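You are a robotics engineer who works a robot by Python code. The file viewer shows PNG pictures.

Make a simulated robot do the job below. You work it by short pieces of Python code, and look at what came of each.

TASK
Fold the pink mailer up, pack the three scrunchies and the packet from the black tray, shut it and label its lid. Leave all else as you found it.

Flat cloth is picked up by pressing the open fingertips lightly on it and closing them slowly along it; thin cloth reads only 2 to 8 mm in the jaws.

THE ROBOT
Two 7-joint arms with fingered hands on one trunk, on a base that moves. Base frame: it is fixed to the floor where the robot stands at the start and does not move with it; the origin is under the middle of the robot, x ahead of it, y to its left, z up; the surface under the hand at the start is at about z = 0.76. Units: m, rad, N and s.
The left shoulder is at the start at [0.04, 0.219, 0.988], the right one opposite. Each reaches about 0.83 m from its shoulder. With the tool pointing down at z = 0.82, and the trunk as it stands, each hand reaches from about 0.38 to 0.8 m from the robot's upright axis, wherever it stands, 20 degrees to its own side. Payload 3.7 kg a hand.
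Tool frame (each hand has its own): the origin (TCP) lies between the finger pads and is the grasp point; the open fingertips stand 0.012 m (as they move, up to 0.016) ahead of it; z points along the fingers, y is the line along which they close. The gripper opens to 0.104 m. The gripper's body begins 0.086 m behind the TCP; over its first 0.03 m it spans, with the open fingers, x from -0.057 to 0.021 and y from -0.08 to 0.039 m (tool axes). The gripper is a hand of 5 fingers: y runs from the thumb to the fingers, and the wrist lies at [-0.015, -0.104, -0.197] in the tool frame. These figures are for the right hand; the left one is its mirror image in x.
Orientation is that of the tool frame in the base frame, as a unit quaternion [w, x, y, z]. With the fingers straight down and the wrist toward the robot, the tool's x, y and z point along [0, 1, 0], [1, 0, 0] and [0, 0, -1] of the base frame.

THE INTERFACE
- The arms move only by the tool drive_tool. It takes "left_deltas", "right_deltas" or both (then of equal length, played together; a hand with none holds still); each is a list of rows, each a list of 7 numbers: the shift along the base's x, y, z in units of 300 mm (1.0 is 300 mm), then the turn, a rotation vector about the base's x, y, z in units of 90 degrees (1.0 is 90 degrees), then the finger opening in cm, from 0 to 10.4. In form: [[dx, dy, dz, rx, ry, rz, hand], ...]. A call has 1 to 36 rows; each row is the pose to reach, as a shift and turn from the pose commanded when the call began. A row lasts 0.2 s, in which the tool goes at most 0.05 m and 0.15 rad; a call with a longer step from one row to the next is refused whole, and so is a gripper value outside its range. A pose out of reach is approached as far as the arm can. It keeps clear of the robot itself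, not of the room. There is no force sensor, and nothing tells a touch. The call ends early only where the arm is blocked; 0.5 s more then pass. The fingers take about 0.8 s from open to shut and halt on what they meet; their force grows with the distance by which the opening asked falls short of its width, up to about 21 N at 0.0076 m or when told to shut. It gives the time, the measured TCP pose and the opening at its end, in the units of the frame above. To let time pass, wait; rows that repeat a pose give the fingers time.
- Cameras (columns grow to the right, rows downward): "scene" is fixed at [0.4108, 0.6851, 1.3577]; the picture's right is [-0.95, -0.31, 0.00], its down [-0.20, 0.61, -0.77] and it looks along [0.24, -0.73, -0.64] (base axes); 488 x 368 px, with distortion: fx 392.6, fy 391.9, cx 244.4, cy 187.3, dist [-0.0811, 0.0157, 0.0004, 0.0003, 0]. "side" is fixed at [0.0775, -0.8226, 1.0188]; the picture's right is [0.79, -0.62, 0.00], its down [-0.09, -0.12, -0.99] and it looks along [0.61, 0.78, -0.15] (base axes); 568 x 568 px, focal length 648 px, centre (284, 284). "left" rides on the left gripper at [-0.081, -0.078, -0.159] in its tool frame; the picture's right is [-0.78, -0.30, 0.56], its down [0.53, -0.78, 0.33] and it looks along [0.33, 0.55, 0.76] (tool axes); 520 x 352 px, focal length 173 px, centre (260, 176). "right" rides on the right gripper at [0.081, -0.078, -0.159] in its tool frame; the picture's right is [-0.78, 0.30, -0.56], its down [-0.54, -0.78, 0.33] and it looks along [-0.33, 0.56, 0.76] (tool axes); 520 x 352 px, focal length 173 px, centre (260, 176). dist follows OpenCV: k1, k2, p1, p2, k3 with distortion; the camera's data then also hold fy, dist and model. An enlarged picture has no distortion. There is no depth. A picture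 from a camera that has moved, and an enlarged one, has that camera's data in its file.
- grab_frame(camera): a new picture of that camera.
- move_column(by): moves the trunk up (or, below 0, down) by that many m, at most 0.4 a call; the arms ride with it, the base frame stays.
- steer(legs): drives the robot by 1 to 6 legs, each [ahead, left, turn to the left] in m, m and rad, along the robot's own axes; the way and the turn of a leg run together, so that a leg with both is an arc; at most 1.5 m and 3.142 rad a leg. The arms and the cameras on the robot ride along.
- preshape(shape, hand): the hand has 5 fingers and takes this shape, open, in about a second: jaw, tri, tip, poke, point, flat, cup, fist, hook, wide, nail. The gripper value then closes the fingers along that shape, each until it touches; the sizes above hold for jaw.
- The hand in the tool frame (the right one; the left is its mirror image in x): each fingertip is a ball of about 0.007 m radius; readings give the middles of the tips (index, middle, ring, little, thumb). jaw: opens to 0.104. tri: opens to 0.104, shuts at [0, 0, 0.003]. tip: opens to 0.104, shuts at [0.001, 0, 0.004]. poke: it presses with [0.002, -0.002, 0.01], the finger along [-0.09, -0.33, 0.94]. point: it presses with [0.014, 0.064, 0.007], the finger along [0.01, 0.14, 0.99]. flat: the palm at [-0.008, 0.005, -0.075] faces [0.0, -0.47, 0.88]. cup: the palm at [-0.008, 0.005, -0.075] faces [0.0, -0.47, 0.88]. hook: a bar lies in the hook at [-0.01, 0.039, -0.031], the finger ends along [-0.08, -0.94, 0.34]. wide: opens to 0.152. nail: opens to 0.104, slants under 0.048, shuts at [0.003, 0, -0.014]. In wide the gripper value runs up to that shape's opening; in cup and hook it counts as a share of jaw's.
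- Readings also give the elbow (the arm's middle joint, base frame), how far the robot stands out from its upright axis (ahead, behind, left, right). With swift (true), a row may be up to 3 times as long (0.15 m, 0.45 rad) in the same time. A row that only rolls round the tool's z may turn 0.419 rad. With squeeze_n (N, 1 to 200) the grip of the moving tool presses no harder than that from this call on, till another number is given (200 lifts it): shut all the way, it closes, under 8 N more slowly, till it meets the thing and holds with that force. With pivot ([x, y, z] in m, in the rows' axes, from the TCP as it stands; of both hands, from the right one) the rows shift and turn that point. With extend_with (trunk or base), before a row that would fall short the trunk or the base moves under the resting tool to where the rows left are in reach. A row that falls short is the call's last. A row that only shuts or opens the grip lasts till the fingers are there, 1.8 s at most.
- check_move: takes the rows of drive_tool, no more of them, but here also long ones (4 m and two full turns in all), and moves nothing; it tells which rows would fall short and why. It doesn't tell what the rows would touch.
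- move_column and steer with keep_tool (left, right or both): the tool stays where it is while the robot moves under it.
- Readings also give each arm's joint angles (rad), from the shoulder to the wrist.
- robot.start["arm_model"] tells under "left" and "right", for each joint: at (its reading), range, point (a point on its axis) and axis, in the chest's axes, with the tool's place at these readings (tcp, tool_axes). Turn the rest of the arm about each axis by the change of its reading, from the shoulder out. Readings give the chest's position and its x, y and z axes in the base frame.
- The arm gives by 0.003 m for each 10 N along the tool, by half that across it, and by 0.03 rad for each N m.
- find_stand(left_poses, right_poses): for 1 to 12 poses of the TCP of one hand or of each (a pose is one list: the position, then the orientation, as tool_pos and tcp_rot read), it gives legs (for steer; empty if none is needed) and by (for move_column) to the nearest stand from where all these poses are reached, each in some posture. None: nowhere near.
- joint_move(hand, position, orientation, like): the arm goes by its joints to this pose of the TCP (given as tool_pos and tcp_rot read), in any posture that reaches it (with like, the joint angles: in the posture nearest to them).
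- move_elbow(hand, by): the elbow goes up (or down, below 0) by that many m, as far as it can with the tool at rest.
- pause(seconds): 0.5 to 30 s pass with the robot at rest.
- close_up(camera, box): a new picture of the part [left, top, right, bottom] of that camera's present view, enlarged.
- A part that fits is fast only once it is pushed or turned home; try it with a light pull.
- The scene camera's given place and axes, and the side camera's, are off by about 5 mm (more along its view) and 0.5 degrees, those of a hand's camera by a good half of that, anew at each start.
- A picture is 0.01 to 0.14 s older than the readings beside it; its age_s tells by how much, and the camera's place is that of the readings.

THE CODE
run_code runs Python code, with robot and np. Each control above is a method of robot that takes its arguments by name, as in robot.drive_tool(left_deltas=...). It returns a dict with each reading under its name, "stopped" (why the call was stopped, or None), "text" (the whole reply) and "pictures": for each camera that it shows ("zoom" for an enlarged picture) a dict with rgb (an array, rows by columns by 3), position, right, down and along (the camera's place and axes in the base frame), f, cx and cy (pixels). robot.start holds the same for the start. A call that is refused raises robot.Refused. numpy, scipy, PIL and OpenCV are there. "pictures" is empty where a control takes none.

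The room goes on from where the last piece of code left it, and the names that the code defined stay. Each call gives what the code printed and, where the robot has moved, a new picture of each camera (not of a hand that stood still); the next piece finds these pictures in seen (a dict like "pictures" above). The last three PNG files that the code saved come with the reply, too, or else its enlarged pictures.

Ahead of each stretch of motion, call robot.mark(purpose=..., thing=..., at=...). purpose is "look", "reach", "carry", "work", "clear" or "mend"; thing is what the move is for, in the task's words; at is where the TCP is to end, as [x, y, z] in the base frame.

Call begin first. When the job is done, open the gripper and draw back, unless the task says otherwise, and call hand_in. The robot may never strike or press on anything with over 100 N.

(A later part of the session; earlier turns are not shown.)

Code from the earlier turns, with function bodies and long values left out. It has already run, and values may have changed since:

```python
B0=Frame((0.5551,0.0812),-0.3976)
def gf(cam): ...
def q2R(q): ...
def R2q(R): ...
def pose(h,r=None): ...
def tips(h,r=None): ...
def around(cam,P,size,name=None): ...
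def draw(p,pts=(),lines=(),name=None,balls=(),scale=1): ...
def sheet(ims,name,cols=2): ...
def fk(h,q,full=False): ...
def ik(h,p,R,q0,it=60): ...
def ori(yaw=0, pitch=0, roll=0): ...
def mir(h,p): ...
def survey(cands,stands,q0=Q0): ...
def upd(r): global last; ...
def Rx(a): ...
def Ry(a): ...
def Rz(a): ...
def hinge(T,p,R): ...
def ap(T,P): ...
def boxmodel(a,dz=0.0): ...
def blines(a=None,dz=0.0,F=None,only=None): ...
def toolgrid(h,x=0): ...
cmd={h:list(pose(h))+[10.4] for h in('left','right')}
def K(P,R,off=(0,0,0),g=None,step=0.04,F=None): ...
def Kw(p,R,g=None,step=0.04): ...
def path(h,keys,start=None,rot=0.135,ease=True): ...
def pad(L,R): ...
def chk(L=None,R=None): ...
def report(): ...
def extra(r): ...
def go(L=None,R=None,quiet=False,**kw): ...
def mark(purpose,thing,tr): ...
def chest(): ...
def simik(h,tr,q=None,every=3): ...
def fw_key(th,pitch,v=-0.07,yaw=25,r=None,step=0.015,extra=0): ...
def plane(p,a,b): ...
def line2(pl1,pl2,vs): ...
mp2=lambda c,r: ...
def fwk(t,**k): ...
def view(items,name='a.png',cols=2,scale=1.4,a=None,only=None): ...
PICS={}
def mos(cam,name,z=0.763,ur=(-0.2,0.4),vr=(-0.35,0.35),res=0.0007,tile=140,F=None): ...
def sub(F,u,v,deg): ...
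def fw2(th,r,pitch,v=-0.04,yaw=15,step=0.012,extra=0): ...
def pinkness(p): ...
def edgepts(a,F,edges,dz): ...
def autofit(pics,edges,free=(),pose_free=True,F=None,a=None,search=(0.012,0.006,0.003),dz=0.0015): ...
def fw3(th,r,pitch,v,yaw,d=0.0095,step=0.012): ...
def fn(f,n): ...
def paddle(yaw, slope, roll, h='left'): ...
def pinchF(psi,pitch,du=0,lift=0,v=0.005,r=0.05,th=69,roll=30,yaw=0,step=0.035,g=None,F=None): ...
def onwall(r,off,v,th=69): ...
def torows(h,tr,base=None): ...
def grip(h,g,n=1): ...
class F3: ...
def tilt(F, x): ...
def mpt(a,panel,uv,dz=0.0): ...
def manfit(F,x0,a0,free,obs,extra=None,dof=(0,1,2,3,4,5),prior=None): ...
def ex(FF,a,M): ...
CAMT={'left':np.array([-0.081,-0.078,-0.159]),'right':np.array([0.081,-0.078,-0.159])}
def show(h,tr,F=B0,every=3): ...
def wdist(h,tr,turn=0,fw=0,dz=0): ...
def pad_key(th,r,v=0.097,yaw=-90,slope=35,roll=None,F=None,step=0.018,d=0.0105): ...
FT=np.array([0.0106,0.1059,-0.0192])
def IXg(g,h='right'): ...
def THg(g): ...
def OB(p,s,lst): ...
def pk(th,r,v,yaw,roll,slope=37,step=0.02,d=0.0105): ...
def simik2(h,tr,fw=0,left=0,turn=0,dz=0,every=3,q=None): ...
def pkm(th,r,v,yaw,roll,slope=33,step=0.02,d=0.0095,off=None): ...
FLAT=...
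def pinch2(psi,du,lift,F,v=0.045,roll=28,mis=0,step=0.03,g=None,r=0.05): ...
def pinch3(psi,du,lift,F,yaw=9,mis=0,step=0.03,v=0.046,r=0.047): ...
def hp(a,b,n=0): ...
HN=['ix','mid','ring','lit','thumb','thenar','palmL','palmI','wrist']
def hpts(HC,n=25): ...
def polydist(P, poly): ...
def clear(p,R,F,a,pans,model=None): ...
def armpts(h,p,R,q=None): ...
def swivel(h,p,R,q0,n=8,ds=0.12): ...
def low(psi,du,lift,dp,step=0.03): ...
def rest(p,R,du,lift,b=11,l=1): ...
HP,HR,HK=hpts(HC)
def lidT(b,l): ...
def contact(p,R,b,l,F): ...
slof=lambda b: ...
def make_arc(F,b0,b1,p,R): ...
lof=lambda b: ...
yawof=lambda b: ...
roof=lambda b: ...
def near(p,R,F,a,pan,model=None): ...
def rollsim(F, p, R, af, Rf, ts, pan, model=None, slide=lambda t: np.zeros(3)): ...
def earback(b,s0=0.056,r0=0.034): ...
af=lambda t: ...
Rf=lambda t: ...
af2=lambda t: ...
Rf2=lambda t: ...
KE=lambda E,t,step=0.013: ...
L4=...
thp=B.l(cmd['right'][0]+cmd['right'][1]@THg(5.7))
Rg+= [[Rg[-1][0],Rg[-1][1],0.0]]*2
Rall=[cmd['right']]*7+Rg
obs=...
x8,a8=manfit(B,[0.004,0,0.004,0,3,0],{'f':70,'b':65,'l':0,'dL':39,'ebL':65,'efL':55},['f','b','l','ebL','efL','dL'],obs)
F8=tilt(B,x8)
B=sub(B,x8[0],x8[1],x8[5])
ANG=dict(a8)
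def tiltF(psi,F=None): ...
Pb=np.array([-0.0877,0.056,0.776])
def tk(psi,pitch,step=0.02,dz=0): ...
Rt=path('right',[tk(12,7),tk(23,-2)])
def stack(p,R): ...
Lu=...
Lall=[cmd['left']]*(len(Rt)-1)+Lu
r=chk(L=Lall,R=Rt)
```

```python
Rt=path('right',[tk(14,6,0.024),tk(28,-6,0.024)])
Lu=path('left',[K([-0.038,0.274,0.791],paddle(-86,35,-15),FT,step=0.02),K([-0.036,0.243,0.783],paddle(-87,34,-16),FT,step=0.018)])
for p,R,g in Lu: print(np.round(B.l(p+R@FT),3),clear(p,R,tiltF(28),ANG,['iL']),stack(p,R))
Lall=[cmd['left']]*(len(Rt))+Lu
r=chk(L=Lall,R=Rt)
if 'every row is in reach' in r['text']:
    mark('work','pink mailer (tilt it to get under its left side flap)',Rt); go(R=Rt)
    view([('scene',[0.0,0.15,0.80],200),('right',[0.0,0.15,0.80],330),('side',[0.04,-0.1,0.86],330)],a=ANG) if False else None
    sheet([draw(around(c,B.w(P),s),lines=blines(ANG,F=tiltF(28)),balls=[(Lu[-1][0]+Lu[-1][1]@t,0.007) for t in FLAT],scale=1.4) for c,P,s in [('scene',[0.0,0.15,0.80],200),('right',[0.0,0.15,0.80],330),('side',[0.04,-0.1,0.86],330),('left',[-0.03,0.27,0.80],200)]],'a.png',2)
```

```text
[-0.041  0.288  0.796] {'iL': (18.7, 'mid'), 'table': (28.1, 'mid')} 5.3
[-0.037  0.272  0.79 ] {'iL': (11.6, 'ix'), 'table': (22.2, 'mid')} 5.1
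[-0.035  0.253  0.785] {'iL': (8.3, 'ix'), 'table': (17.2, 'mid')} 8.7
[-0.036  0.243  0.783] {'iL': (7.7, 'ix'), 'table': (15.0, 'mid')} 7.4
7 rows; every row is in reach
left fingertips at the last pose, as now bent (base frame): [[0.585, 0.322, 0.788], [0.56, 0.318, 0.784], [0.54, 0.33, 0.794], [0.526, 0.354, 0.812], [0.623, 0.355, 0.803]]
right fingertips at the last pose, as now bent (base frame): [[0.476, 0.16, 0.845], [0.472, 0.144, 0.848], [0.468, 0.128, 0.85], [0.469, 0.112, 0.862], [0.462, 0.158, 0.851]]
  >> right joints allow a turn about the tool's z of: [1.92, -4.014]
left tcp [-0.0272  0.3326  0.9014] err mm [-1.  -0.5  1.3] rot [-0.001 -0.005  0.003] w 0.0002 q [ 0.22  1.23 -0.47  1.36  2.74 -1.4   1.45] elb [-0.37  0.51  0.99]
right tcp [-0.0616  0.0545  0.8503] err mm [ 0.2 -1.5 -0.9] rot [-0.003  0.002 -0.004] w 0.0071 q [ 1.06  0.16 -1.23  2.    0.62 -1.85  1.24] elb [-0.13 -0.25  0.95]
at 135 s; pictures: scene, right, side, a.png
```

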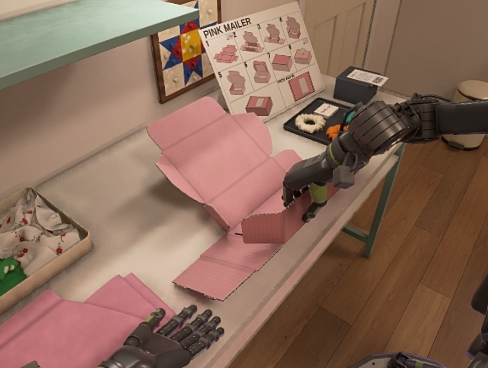

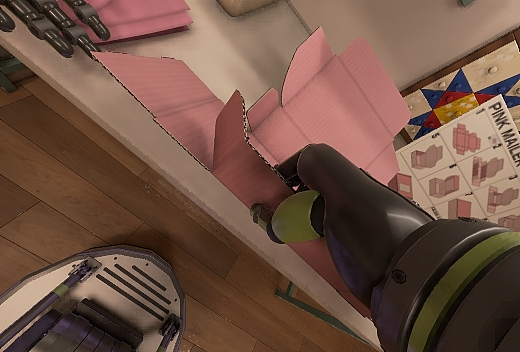

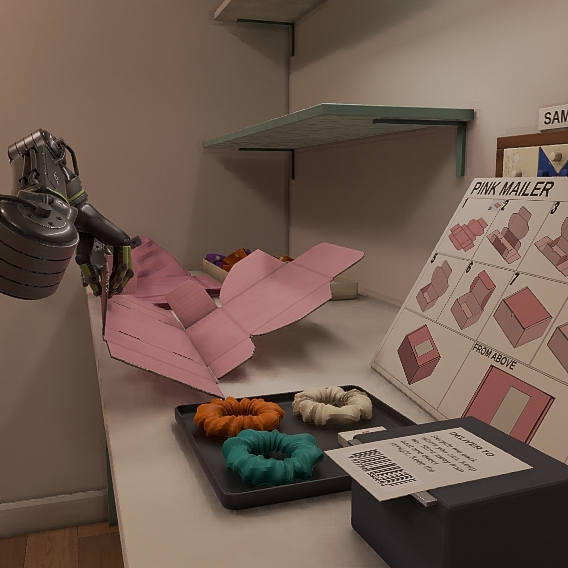

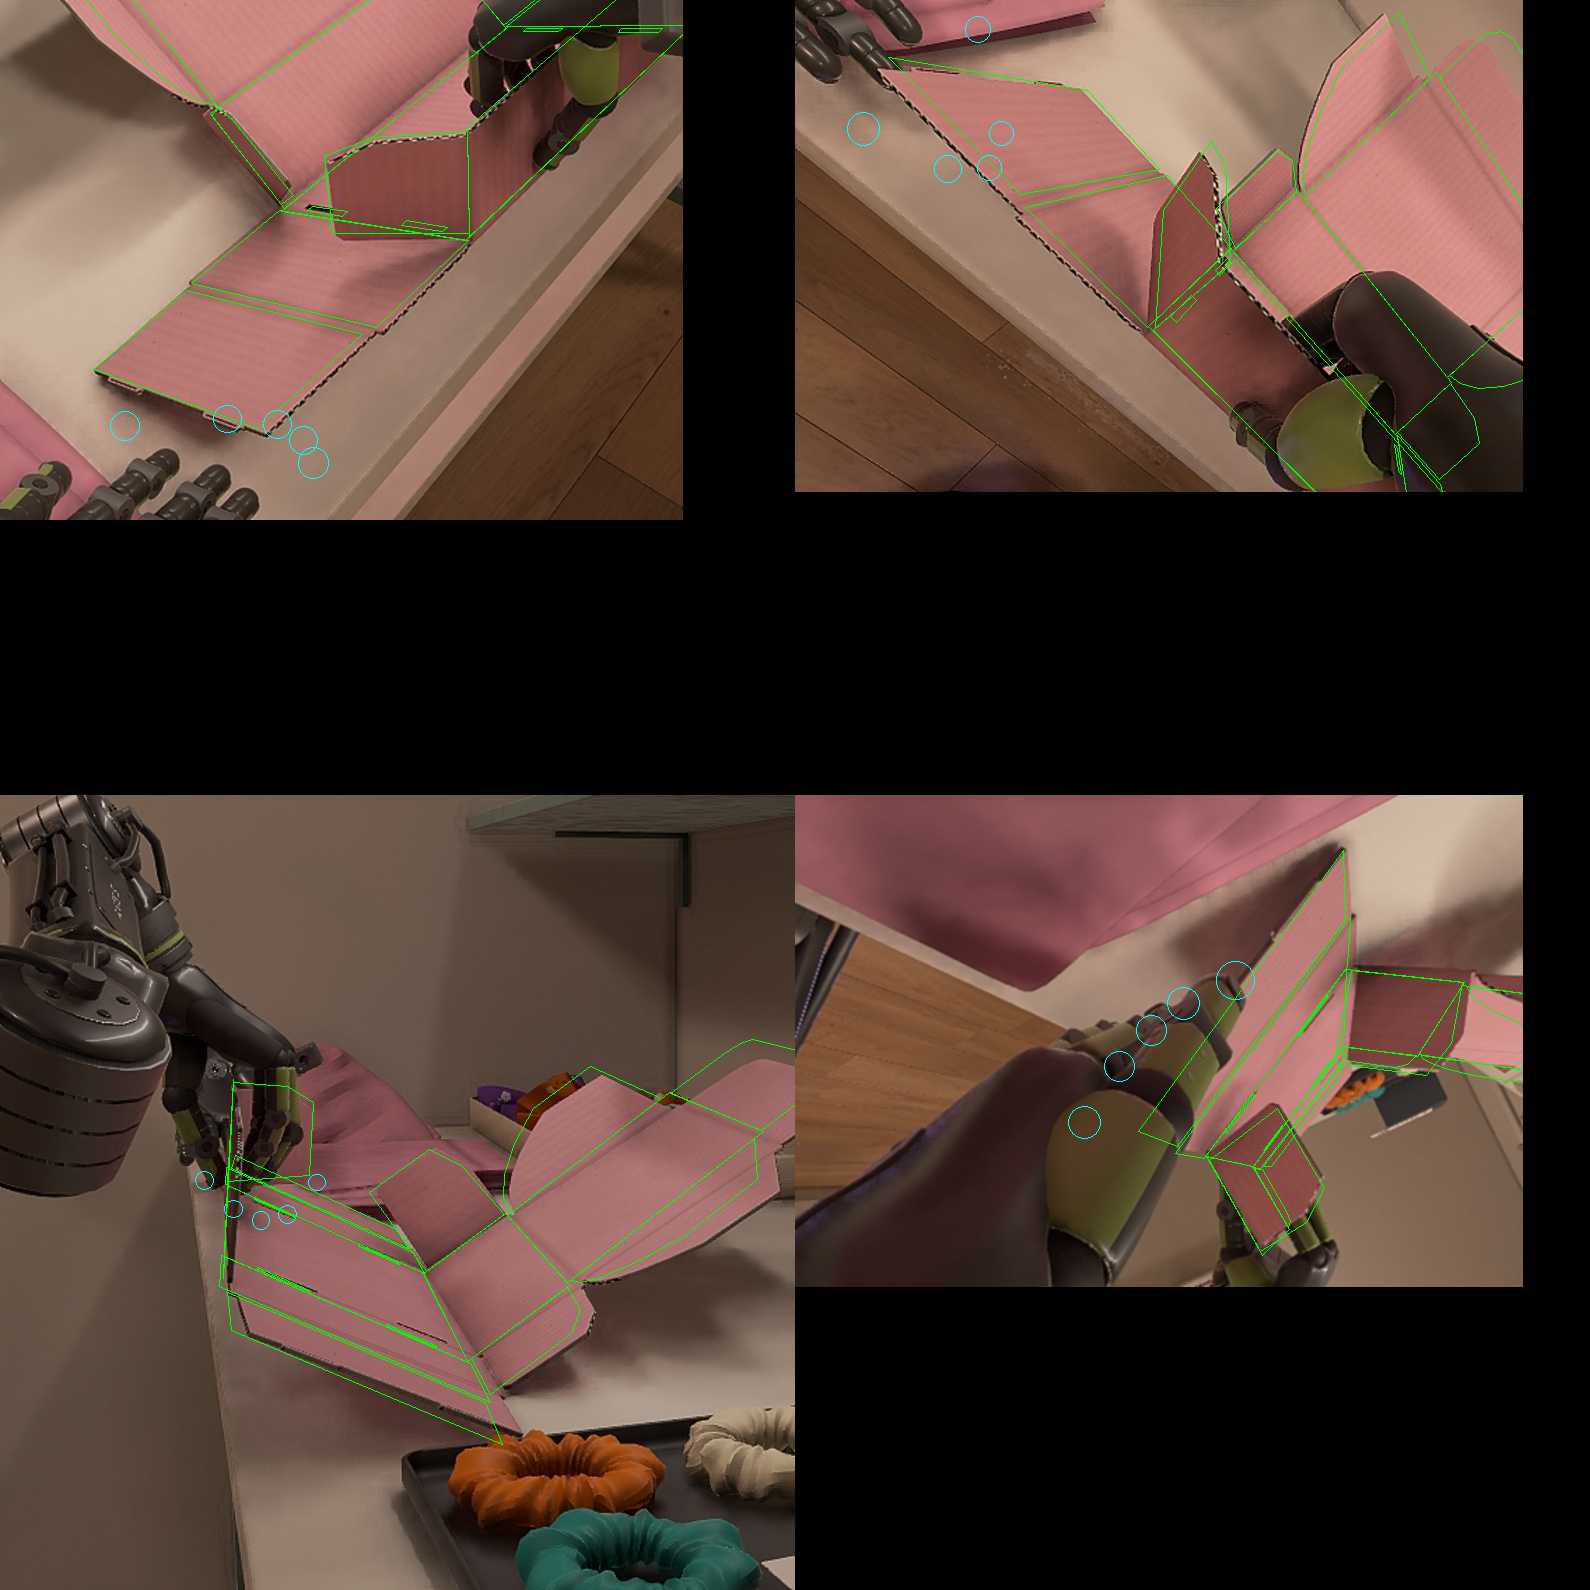

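```python
mark('reach','pink mailer (under its left side flap)',Lu); go(L=Lu,quiet=True)
Rd=path('right',[tk(14,6,0.024),tk(5,12,0.02),tk(0,16,0.012)])
Ld=path('left',[K([-0.033,0.243,0.781],paddle(-88,34,-8),FT,step=0.01),K([-0.030,0.243,0.780],paddle(-89,34,0),FT,step=0.01)],rot=0.06)
print(len(Rd),len(Ld),[stack(p,R) for p,R,g in Ld])
mark('carry','pink mailer',Rd); go(L=Ld,R=Rd)
view([('scene',[0.0,0.15,0.80],200),('right',[0.0,0.15,0.80],330),('side',[0.04,-0.1,0.86],330),('left',[0.0,0.2,0.80],260)],a=dict(ANG,oL=10,iL=8))
```

```text
>> left joints allow a turn about the tool's z of: [3.491, -0.873]
5 6 [8.1, 9.6, 11.2, 11.5, 12.0, 11.9]
  >> left joints allow a turn about the tool's z of: [2.967, -0.698]
  >> right joints allow a turn about the tool's z of: [0.698, -1.745]
left tcp [-0.02    0.2746  0.8828] err mm [ 0.  -1.4  0.3] rot [-0.004 -0.001  0.001] w 0.0959 q [ 0.36  0.98 -0.41  1.29  2.46 -1.54  1.44] elb [-0.33  0.48  0.93]
right tcp [-0.0865  0.0555  0.7806] err mm [ 1.2 -0.5  4.6] rot [ 0.001 -0.01  -0.004] w 0.0047 q [ 0.94  0.24 -1.66  2.15 -0.02 -1.72  1.52] elb [-0.16 -0.28  0.91]
at 138 s; pictures: scene, right, left, side, a.png
```

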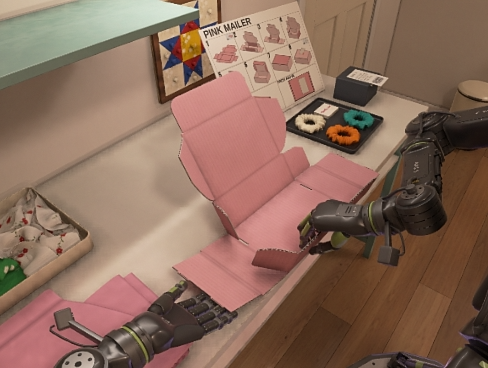

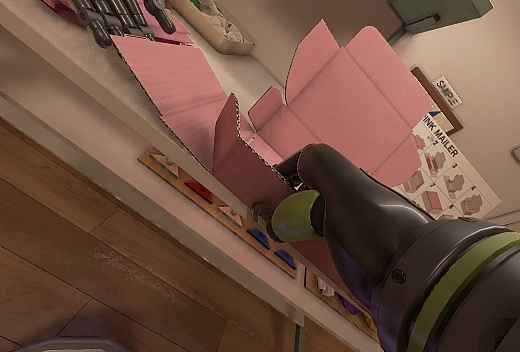

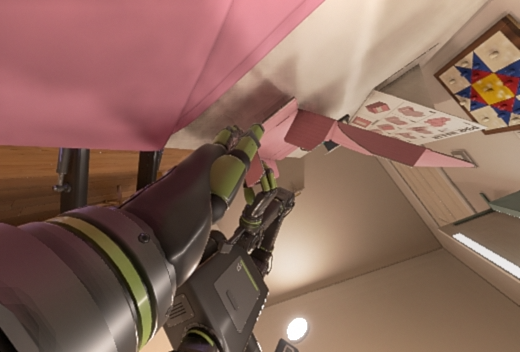

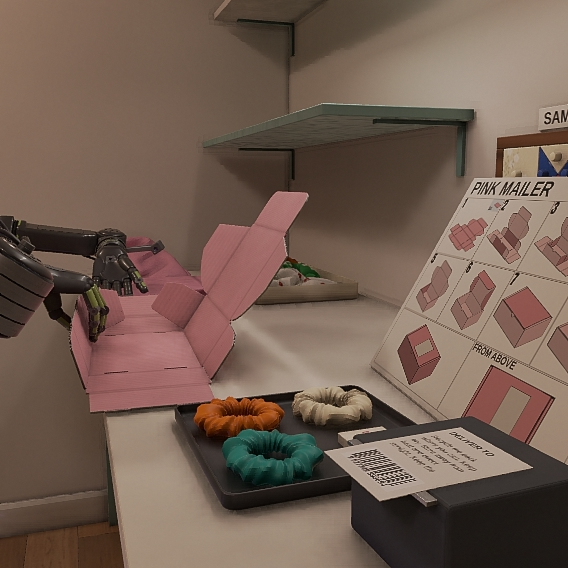

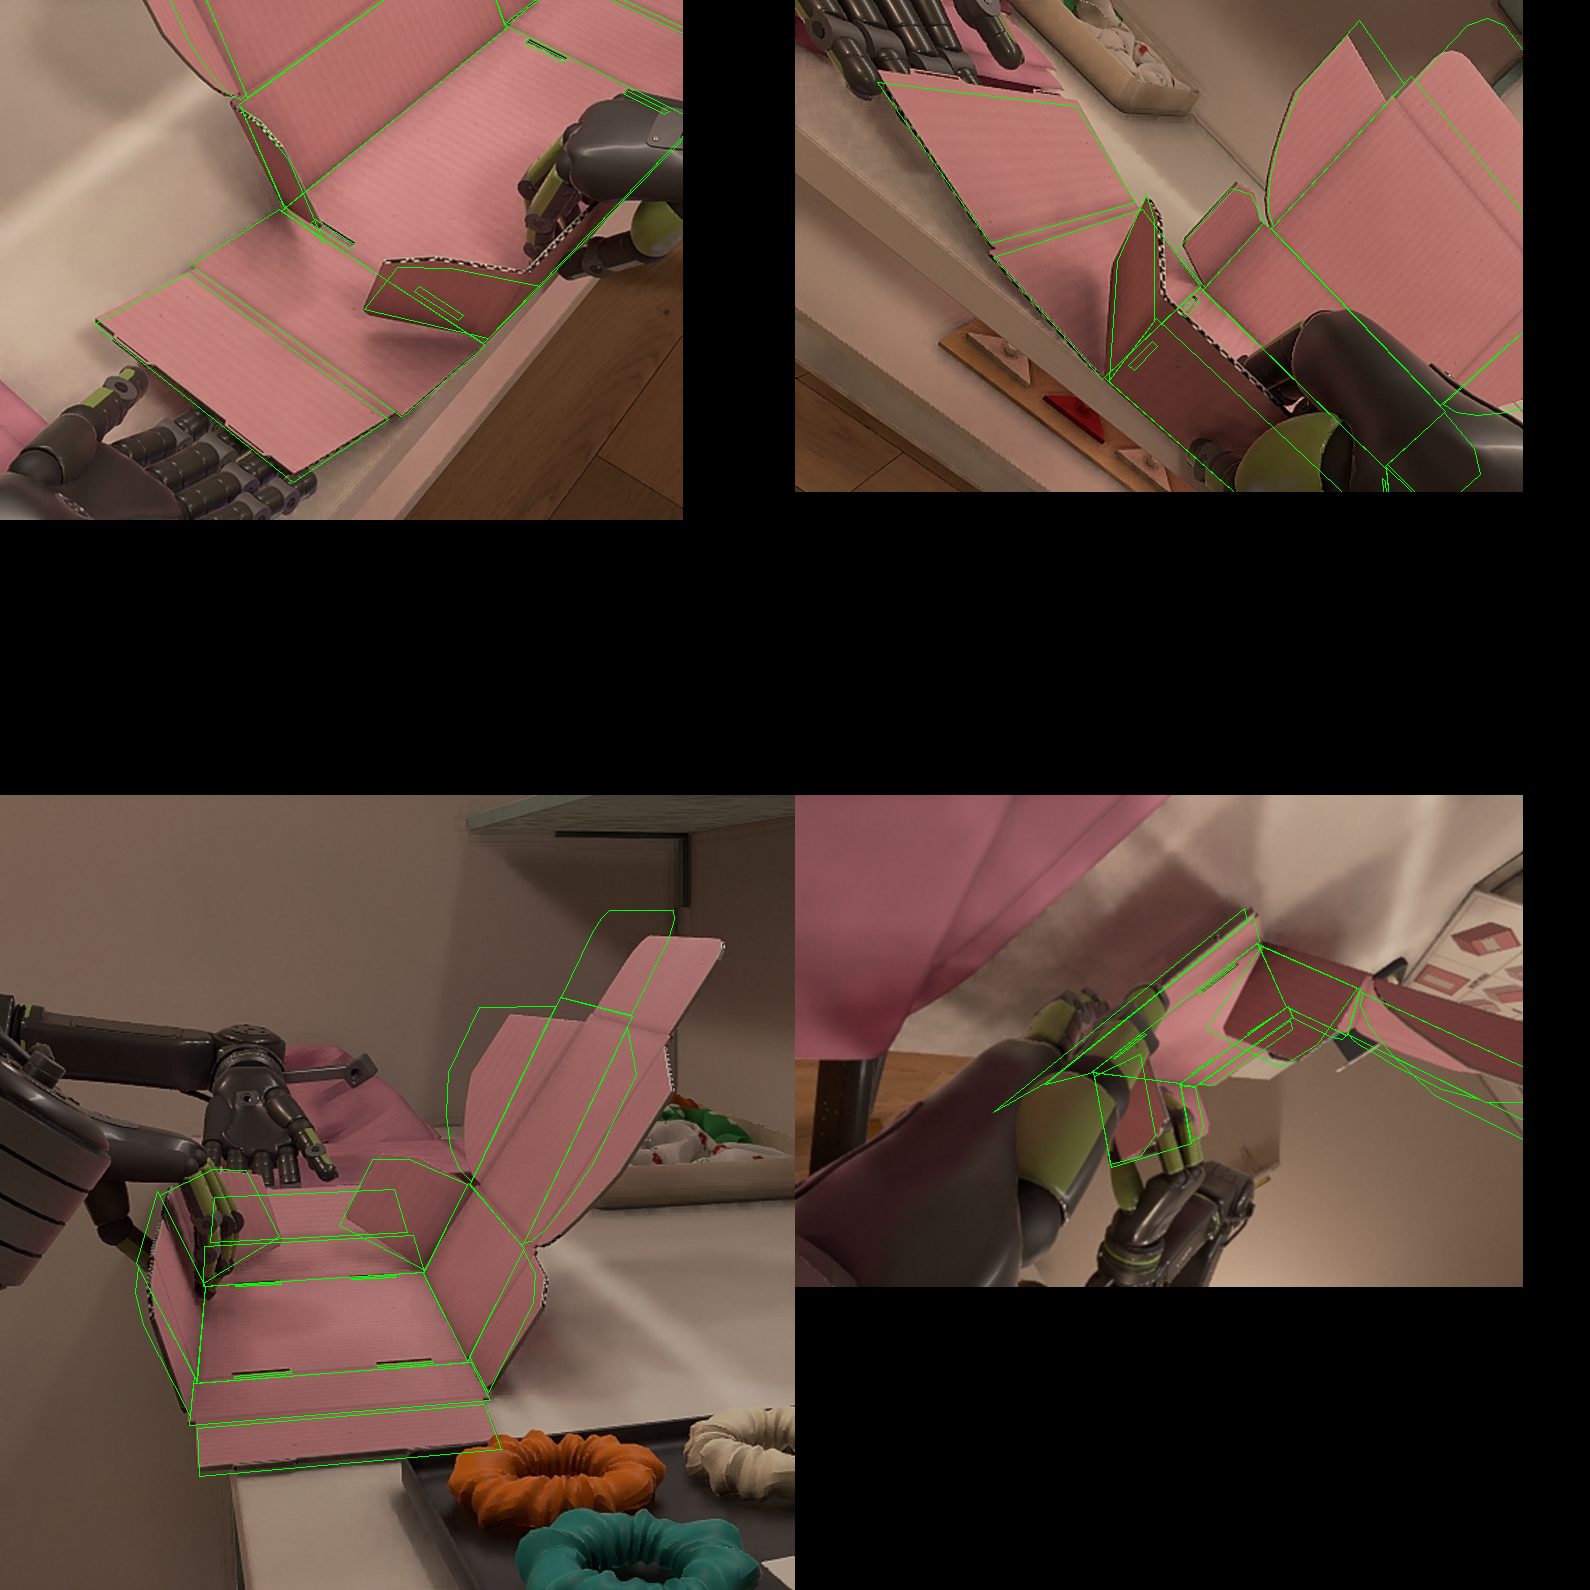

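```python
tgt=K([-0.018,0.004,0.7610],ori(12,4,0),IXg(10.4),step=0.011)
mark('reach','pink mailer (hold its floor down)',tgt['p'])
o1=[[cmd['right'][0]+np.array([0,0,0.004]),cmd['right'][1],2.5]]
go(R=o1,squeeze_n=200,quiet=True)
Rh=path('right',[K([-0.045,0.045,0.790],ori(13,12,0),IXg(6.5),g=6.5,step=0.03),K([-0.020,0.008,0.785],ori(12,5,0),IXg(10.4),g=10.4,step=0.025),tgt])
for p,R,g in Rh: print(np.round(B.l(p+R@IXg(g)),3),np.round(B.l(p+R@THg(g)),3),round(g,1))
r=chk(R=Rh)
if 'every row is in reach' in r['text']:
    go(R=Rh); print('right tips',np.round(B.l(tips('right')),3)); print('left tips',np.round(B.l(tips('left')),3))
    view([('scene',[0.0,0.15,0.80],200),('right',[0.0,0.15,0.80],330),('side',[0.04,-0.1,0.86],330)],a=dict(ANG,oL=10,iL=12,b=58,l=-1))
```

```text
>> right joints allow a turn about the tool's z of: [0.698, -1.745]
[-0.061  0.06   0.786] [-0.111  0.042  0.774] 3.9
[-0.045  0.044  0.79 ] [-0.12   0.021  0.775] 6.6
[-0.028  0.016  0.788] [-0.129 -0.012  0.776] 9.1
[-0.019  0.006  0.782] [-0.133 -0.024  0.774] 10.4
[-0.018  0.004  0.77 ] [-0.133 -0.026  0.763] 10.4
[-0.018  0.004  0.761] [-0.132 -0.026  0.754] 10.4
6 rows; every row is in reach
right fingertips at the last pose, as now bent (base frame): [[0.447, 0.098, 0.757], [0.442, 0.082, 0.757], [0.439, 0.065, 0.761], [0.435, 0.052, 0.773], [0.411, 0.1, 0.757]]
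  >> right joints allow a turn about the tool's z of: [0.524, -4.363]
left tcp [-0.0231  0.2755  0.8833] err mm [-3.2 -0.5  0.8] rot [ 0.001 -0.01   0.004] w 0.0002 q [ 0.35  0.98 -0.41  1.29  2.45 -1.54  1.43] elb [-0.33  0.48  0.93]
right tcp [-0.0746 -0.014   0.7675] err mm [-0.3  0.1  7.1] rot [ 0.004 -0.03  -0.006] w 0.0946 q [ 0.93  0.46 -1.52  2.2   0.22 -1.61  1.41] elb [-0.17 -0.34  0.92]
right tips [[-0.018  0.004  0.77 ]
 [-0.014 -0.014  0.77 ]
 [-0.011 -0.029  0.773]
 [-0.014 -0.045  0.792]
 [-0.132 -0.026  0.761]]
left tips [[-0.01   0.252  0.785]
 [-0.031  0.243  0.78 ]
 [-0.054  0.25   0.786]
 [-0.076  0.271  0.799]
 [ 0.017  0.291  0.811]]
at 142 s; pictures: scene, right, side, a.png
```

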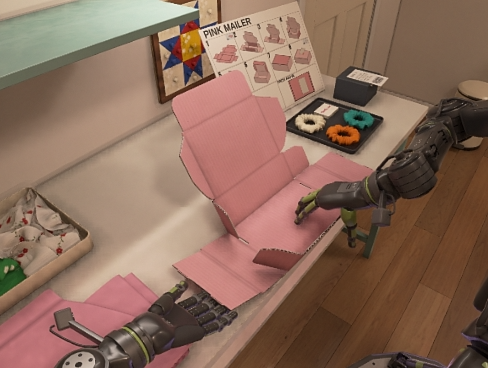

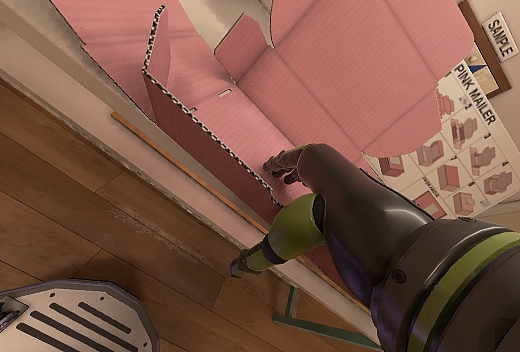

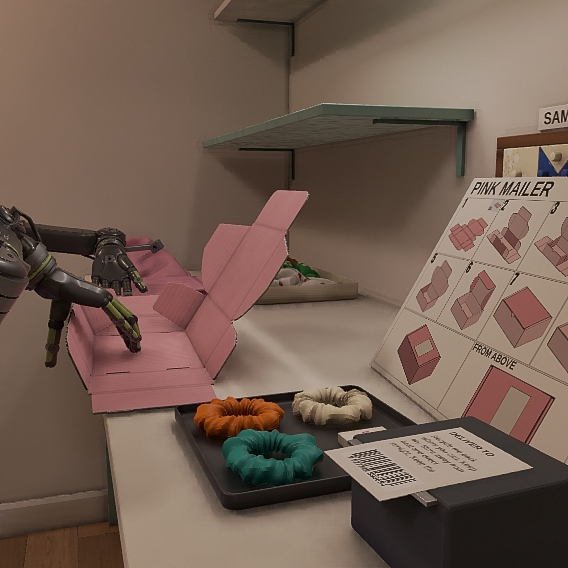

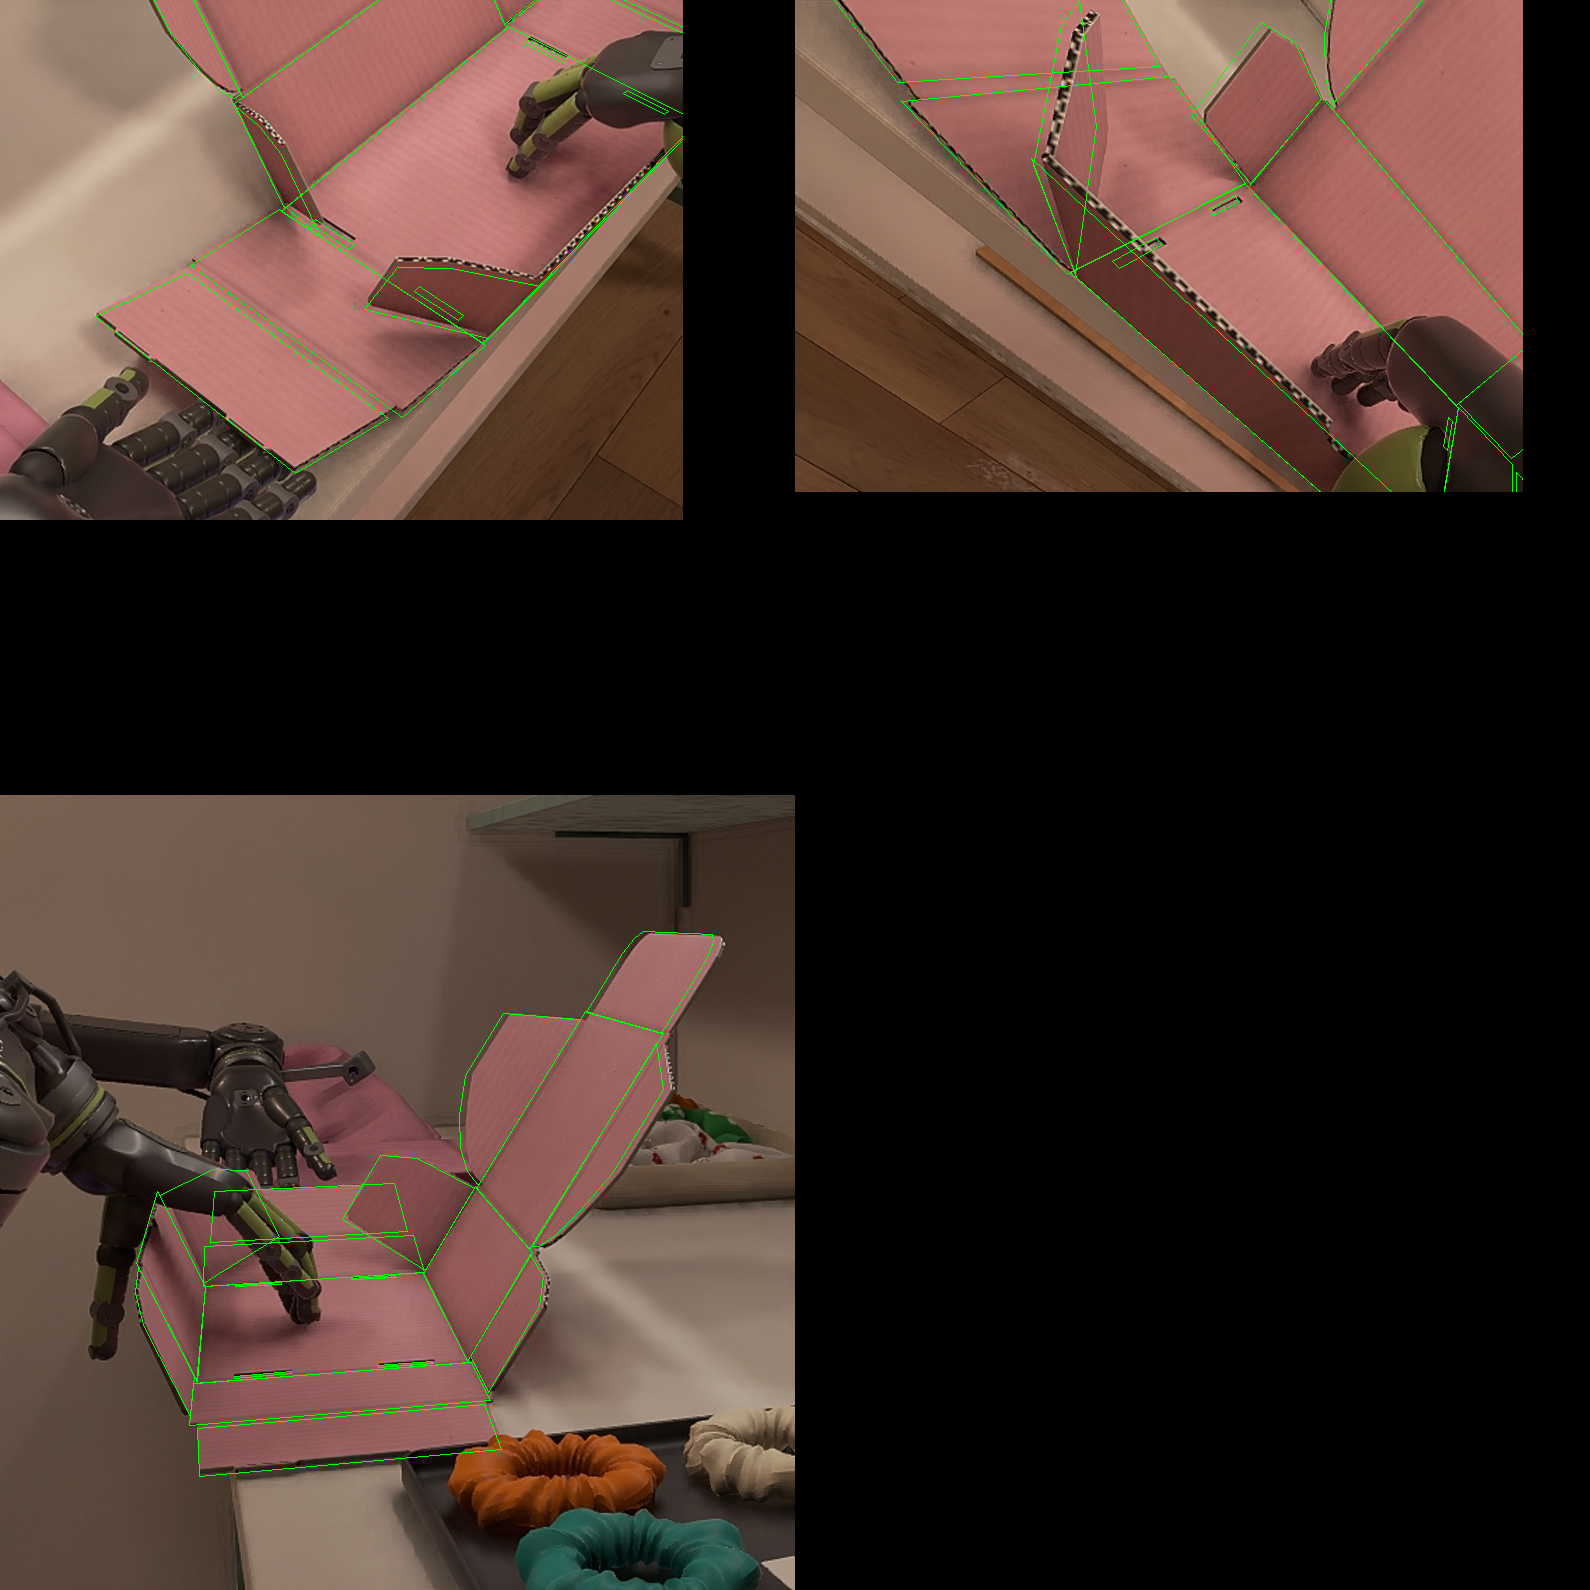

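```python
B=sub(B,0.001,-0.0012,0); ANG.update(b=57.5,l=-1,f=68)
pL,RL=cmd['left'][:2]
afs=lambda t:dict(ANG,oL=np.interp(t,[0,30,60,100],[10,36,62,92]),iL=np.interp(t,[0,30,60,100],[13,28,45,66]))
Rfs=lambda t:paddle(np.interp(t,[0,100],[-89,-86]),np.interp(t,[0,30,100],[34,36,48]),0)
print(near(pL,RL,B,afs(0),'iL')[:2])
S=rollsim(B,pL,RL,afs,Rfs,list(range(0,101)),'iL')
for t in range(0,101,10):
    p,R,cl,i=S[t]; print(t,HN[HK[i]],np.round(cl-[0,0.2012,0],3),clear(p,R,B,afs(t),['dL','oL','l']),wdist('left',[[p,R,0]]),np.round(B.l(p+R@FT),3),np.round(B.l(p+R@CAMT['left']),3))
Ls=path('left',[KE(S,t,0.016) for t in range(10,101,10)],rot=0.1)
simik2('left',Ls); r=chk(L=Ls)
```

```text
(np.float64(-0.0024543188003200186), array([-0.0707,  0.2664,  0.8046]))
0 lit [-0.071  0.072  0.   ] {'dL': (172.6, 'ix'), 'oL': (42.6, 'mid'), 'l': (187.7, 'ix'), 'table': (10.7, 'mid')} [0.517] [-0.032  0.246  0.779] [0.056 0.457 0.875]
10 mid [-0.032  0.041 -0.   ] {'dL': (156.7, 'ix'), 'oL': (38.4, 'mid'), 'l': (175.9, 'ix'), 'table': (37.2, 'mid')} [0.498] [-0.032  0.235  0.805] [0.055 0.445 0.904]
20 mid [-0.032  0.038 -0.   ] {'dL': (144.6, 'ix'), 'oL': (36.3, 'mid'), 'l': (167.4, 'ix'), 'table': (55.6, 'mid')} [0.482] [-0.032  0.223  0.824] [0.054 0.433 0.925]
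30 mid [-0.032  0.036 -0.   ] {'dL': (132.0, 'thumb'), 'oL': (34.2, 'mid'), 'l': (159.0, 'ix'), 'table': (71.1, 'mid')} [0.466] [-0.032  0.209  0.839] [0.052 0.418 0.943]
40 mid [-0.032  0.034  0.   ] {'dL': (118.8, 'thumb'), 'oL': (32.2, 'mid'), 'l': (151.0, 'ix'), 'table': (83.6, 'mid')} [0.449] [-0.032  0.192  0.852] [0.051 0.399 0.962]
50 mid [-0.032  0.032  0.   ] {'dL': (107.2, 'thumb'), 'oL': (30.2, 'mid'), 'l': (143.6, 'ix'), 'table': (92.5, 'mid')} [0.433] [-0.032  0.174  0.861] [0.05  0.378 0.977]
60 mid [-0.032  0.03  -0.   ] {'dL': (98.1, 'thumb'), 'oL': (28.2, 'mid'), 'l': (137.2, 'ix'), 'table': (97.8, 'mid')} [0.419] [-0.032  0.156  0.866] [0.05  0.356 0.988]
70 mid [-0.032  0.028 -0.   ] {'dL': (92.5, 'thumb'), 'oL': (26.4, 'mid'), 'l': (132.5, 'ix'), 'table': (99.6, 'mid')} [0.408] [-0.032  0.14   0.868] [0.049 0.337 0.995]
80 mid [-0.032  0.026 -0.   ] {'dL': (89.1, 'thumb'), 'oL': (24.7, 'mid'), 'l': (128.8, 'ix'), 'table': (98.9, 'mid')} [0.398] [-0.032  0.124  0.867] [0.048 0.318 1.   ]
90 mid [-0.032  0.025 -0.   ] {'dL': (87.5, 'thumb'), 'oL': (22.9, 'mid'), 'l': (123.4, 'thumb'), 'table': (96.1, 'mid')} [0.39] [-0.032  0.109  0.864] [0.047 0.299 1.003]
100 mid [-0.032  0.023  0.   ] {'dL': (87.2, 'thumb'), 'oL': (21.1, 'mid'), 'l': (117.6, 'thumb'), 'table': (91.3, 'mid')} [0.384] [-0.032  0.096  0.859] [0.046 0.282 1.004]
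0 [ 0.37  0.98 -0.4   1.3   2.44 -1.55  1.47] err 0.000 0.00 elb [-0.38  0.45  0.93] wr [-0.09  0.47  0.89] d 0.510
3 [ 0.34  1.01 -0.32  1.49  2.42 -1.45  1.62] err 0.000 0.00 elb [-0.39  0.46  0.94] wr [-0.1   0.45  0.94] d 0.476
6 [ 0.37  1.   -0.3   1.66  2.34 -1.34  1.8 ] err 0.000 0.00 elb [-0.38  0.46  0.94] wr [-0.1   0.41  0.98] d 0.441
9 [ 0.44  0.97 -0.35  1.8   2.21 -1.24  1.98] err 0.000 0.00 elb [-0.37  0.45  0.94] wr [-0.1   0.36  1.01] d 0.410
12 [ 0.53  0.92 -0.46  1.9   2.04 -1.15  2.15] err 0.000 0.00 elb [-0.35  0.44  0.94] wr [-0.1   0.31  1.02] d 0.387
13 [ 0.55  0.91 -0.48  1.92  2.01 -1.14  2.18] err 0.000 0.00 elb [-0.35  0.44  0.94] wr [-0.1   0.3   1.02] d 0.384
14 rows; every row is in reach
left fingertips at the last pose, as now bent (base frame): [[0.529, 0.18, 0.868], [0.507, 0.179, 0.86], [0.487, 0.194, 0.868], [0.472, 0.217, 0.886], [0.566, 0.201, 0.901]]
at 144 s; pictures: scene, left, side
```

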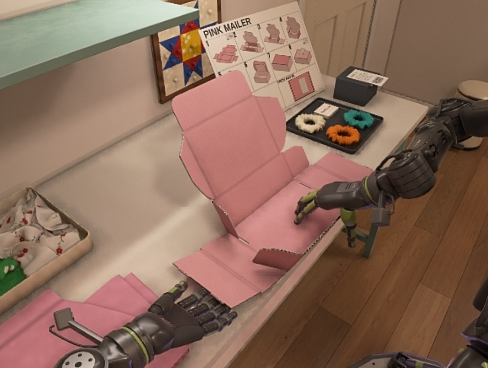

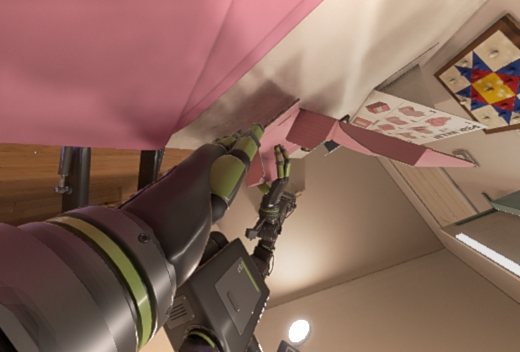

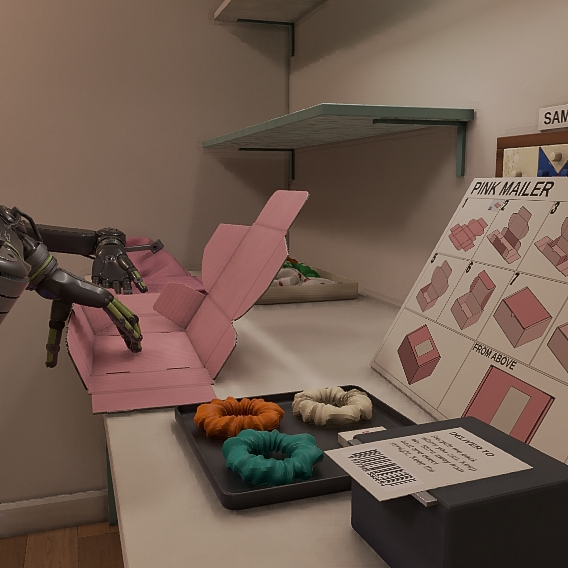

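```python
S=rollsim(B,pL,RL,afs,Rfs,list(range(0,101)),'iL',slide=lambda t:np.array([0,0.00008,0]))
Ls=path('left',[KE(S,t,0.016) for t in range(10,101,10)],rot=0.1)
mark('work','pink mailer (raise its left side wall)',Ls); go(L=Ls)
print('right tips',np.round(B.l(tips('right')),3)); print('left tips',np.round(B.l(tips('left')),3))
aa=dict(afs(100),ebL=92,efL=92)
view([('scene',[0.0,0.1,0.82],140),('right',[0.0,0.1,0.82],300),('side',[0.0,0.1,0.82],170),('left',[0.0,0.1,0.82],260)],a=aa,only=['floor','oL','iL','ebL','efL','iR'])
```

```text
>> left joints allow a turn about the tool's z of: [4.887, -1.571]
left tcp [-0.0226  0.0973  0.9726] err mm [-0.3  1.1  2.9] rot [ 0.009 -0.007 -0.001] w 0.096 q [ 0.66  0.99 -0.64  1.95  2.07 -1.03  2.17] elb [-0.29  0.48  0.96]
right tcp [-0.0746 -0.012   0.7674] err mm [0.8 0.9 7. ] rot [ 0.005 -0.037 -0.006] w 0.0944 q [ 0.95  0.46 -1.53  2.2   0.22 -1.61  1.43] elb [-0.17 -0.34  0.93]
right tips [[-0.018  0.006  0.771]
 [-0.013 -0.011  0.77 ]
 [-0.011 -0.028  0.774]
 [-0.012 -0.043  0.793]
 [-0.132 -0.024  0.76 ]]
left tips [[-0.01   0.101  0.873]
 [-0.032  0.09   0.865]
 [-0.054  0.095  0.872]
 [-0.077  0.111  0.89 ]
 [ 0.015  0.133  0.906]]
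at 150 s; pictures: scene, right, left, side, a.png
```

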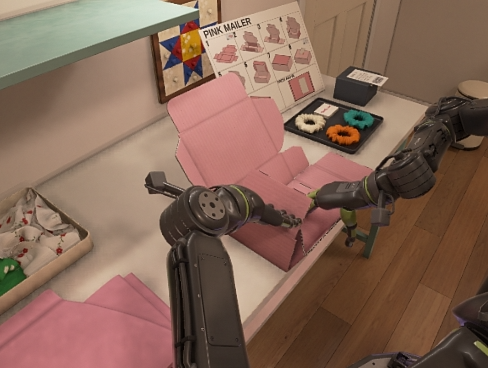

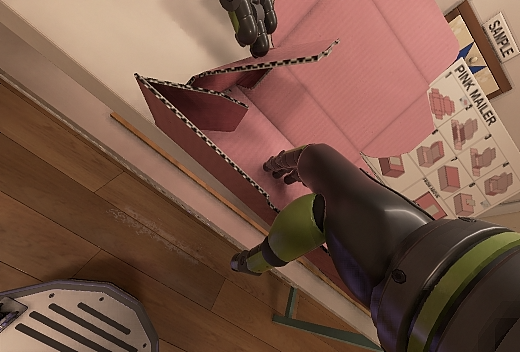

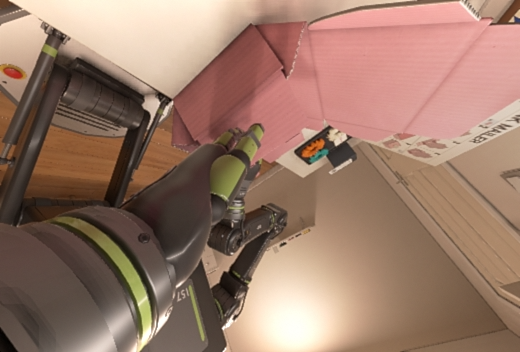

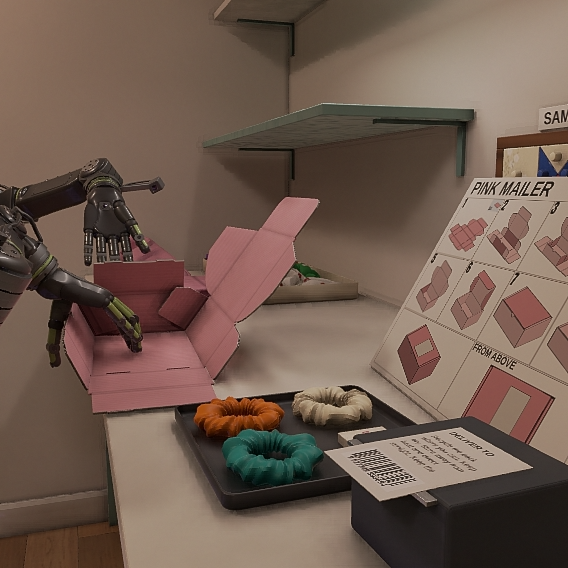

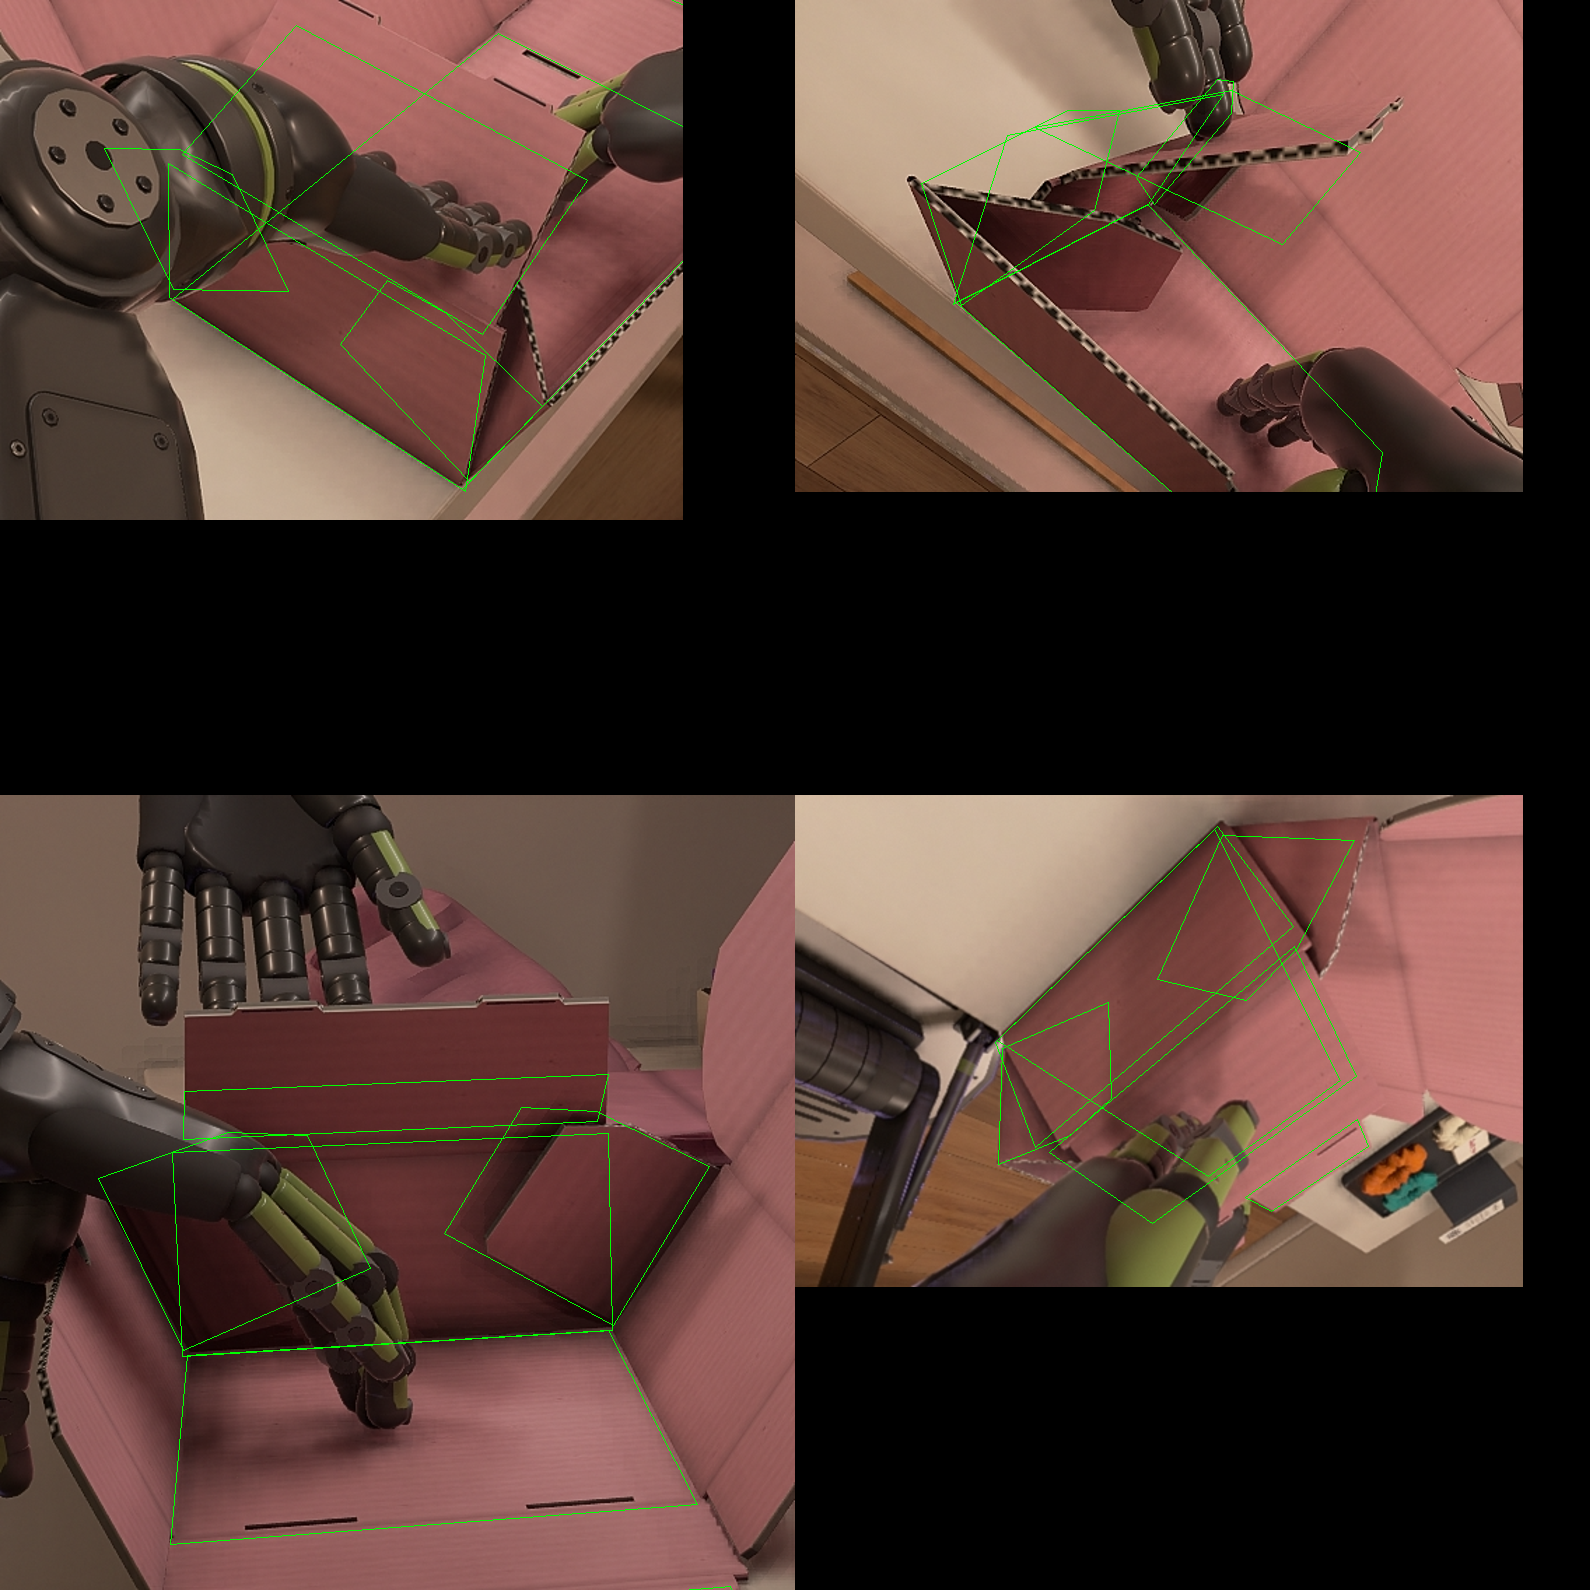

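```python
obs=OB(PICS[2],1.4,[((185,219),'iL',(-0.0707,0.2735)),((609,205),'iL',(0.0707,0.2735)),((487,448),'ebL',(0.079,0.1887)),((565,330),'ebL',(0.1332,0.1887)),((729,365),'b',(0.1485,0.1165)),((301,728),'floor',(-0.040,-0.1133)),((580,707),'floor',(0.040,-0.1133))])+\
OB(PICS[1],1.4,[((558,148),'iL',(-0.0707,0.2735)),((607,100),'iL',(0.0707,0.2735)),((386,247),'efL',(-0.1332,0.1887)),((352,309),'efL',(-0.079,0.1887)),((117,179),'f',(-0.151,0.1165))])+\
OB(PICS[0],1.4,[((503,330),'oL',(-0.0776,0.195)),((547,403),'f',(-0.151,0.1165)),((464,489),'oL',(-0.0776,0.1195))])
x9,a9=manfit(B,[0,0,0,0,0,0],dict(ANG,oL=100,iL=40,ebL=120,efL=120),['f','b','ebL','efL','oL','iL'],obs,dof=(0,1,5))
B=sub(B,x9[0],x9[1],x9[5]); pL,RL=pose('left'); g,C,n,i,T=near(pL,RL,B,a9,'iL'); print(g,T[:3,:3].T@(C-T[:3,3])-[0,0.2012,0],HN[HK[i]])
sheet([draw(PICS[i],lines=blines(a9,only=['floor','oL','iL','ebL','efL','f','b']),scale=1.4) for i in range(3)]+[draw(around('right',B.w([-0.076,0.105,0.835]),100),scale=1.4)],'a.png',2)
```

```text
x [ 0.0018  0.0004  0.      0.      0.     -0.1745] {'f': 65.7, 'b': 53.7, 'ebL': 115.9, 'efL': 133.0, 'oL': 104.6, 'iL': 27.4} res mm [ 0.7  0.8  0.9  0.9 -2.4  1.9  0.8 -0.3 -1.2  4.8  1.   1.5 -0.1  1.6  0.4 -0.2  0.4 -0.8  1.3  0.  -0.2 -0.2  0.4 -0.2  0.8  1.  -0.6  1.6 -1.6
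  0.2]
0.0016785330876425328 [-0.034   0.0236  0.    ] mid
at 152 s; pictures: a.png
```

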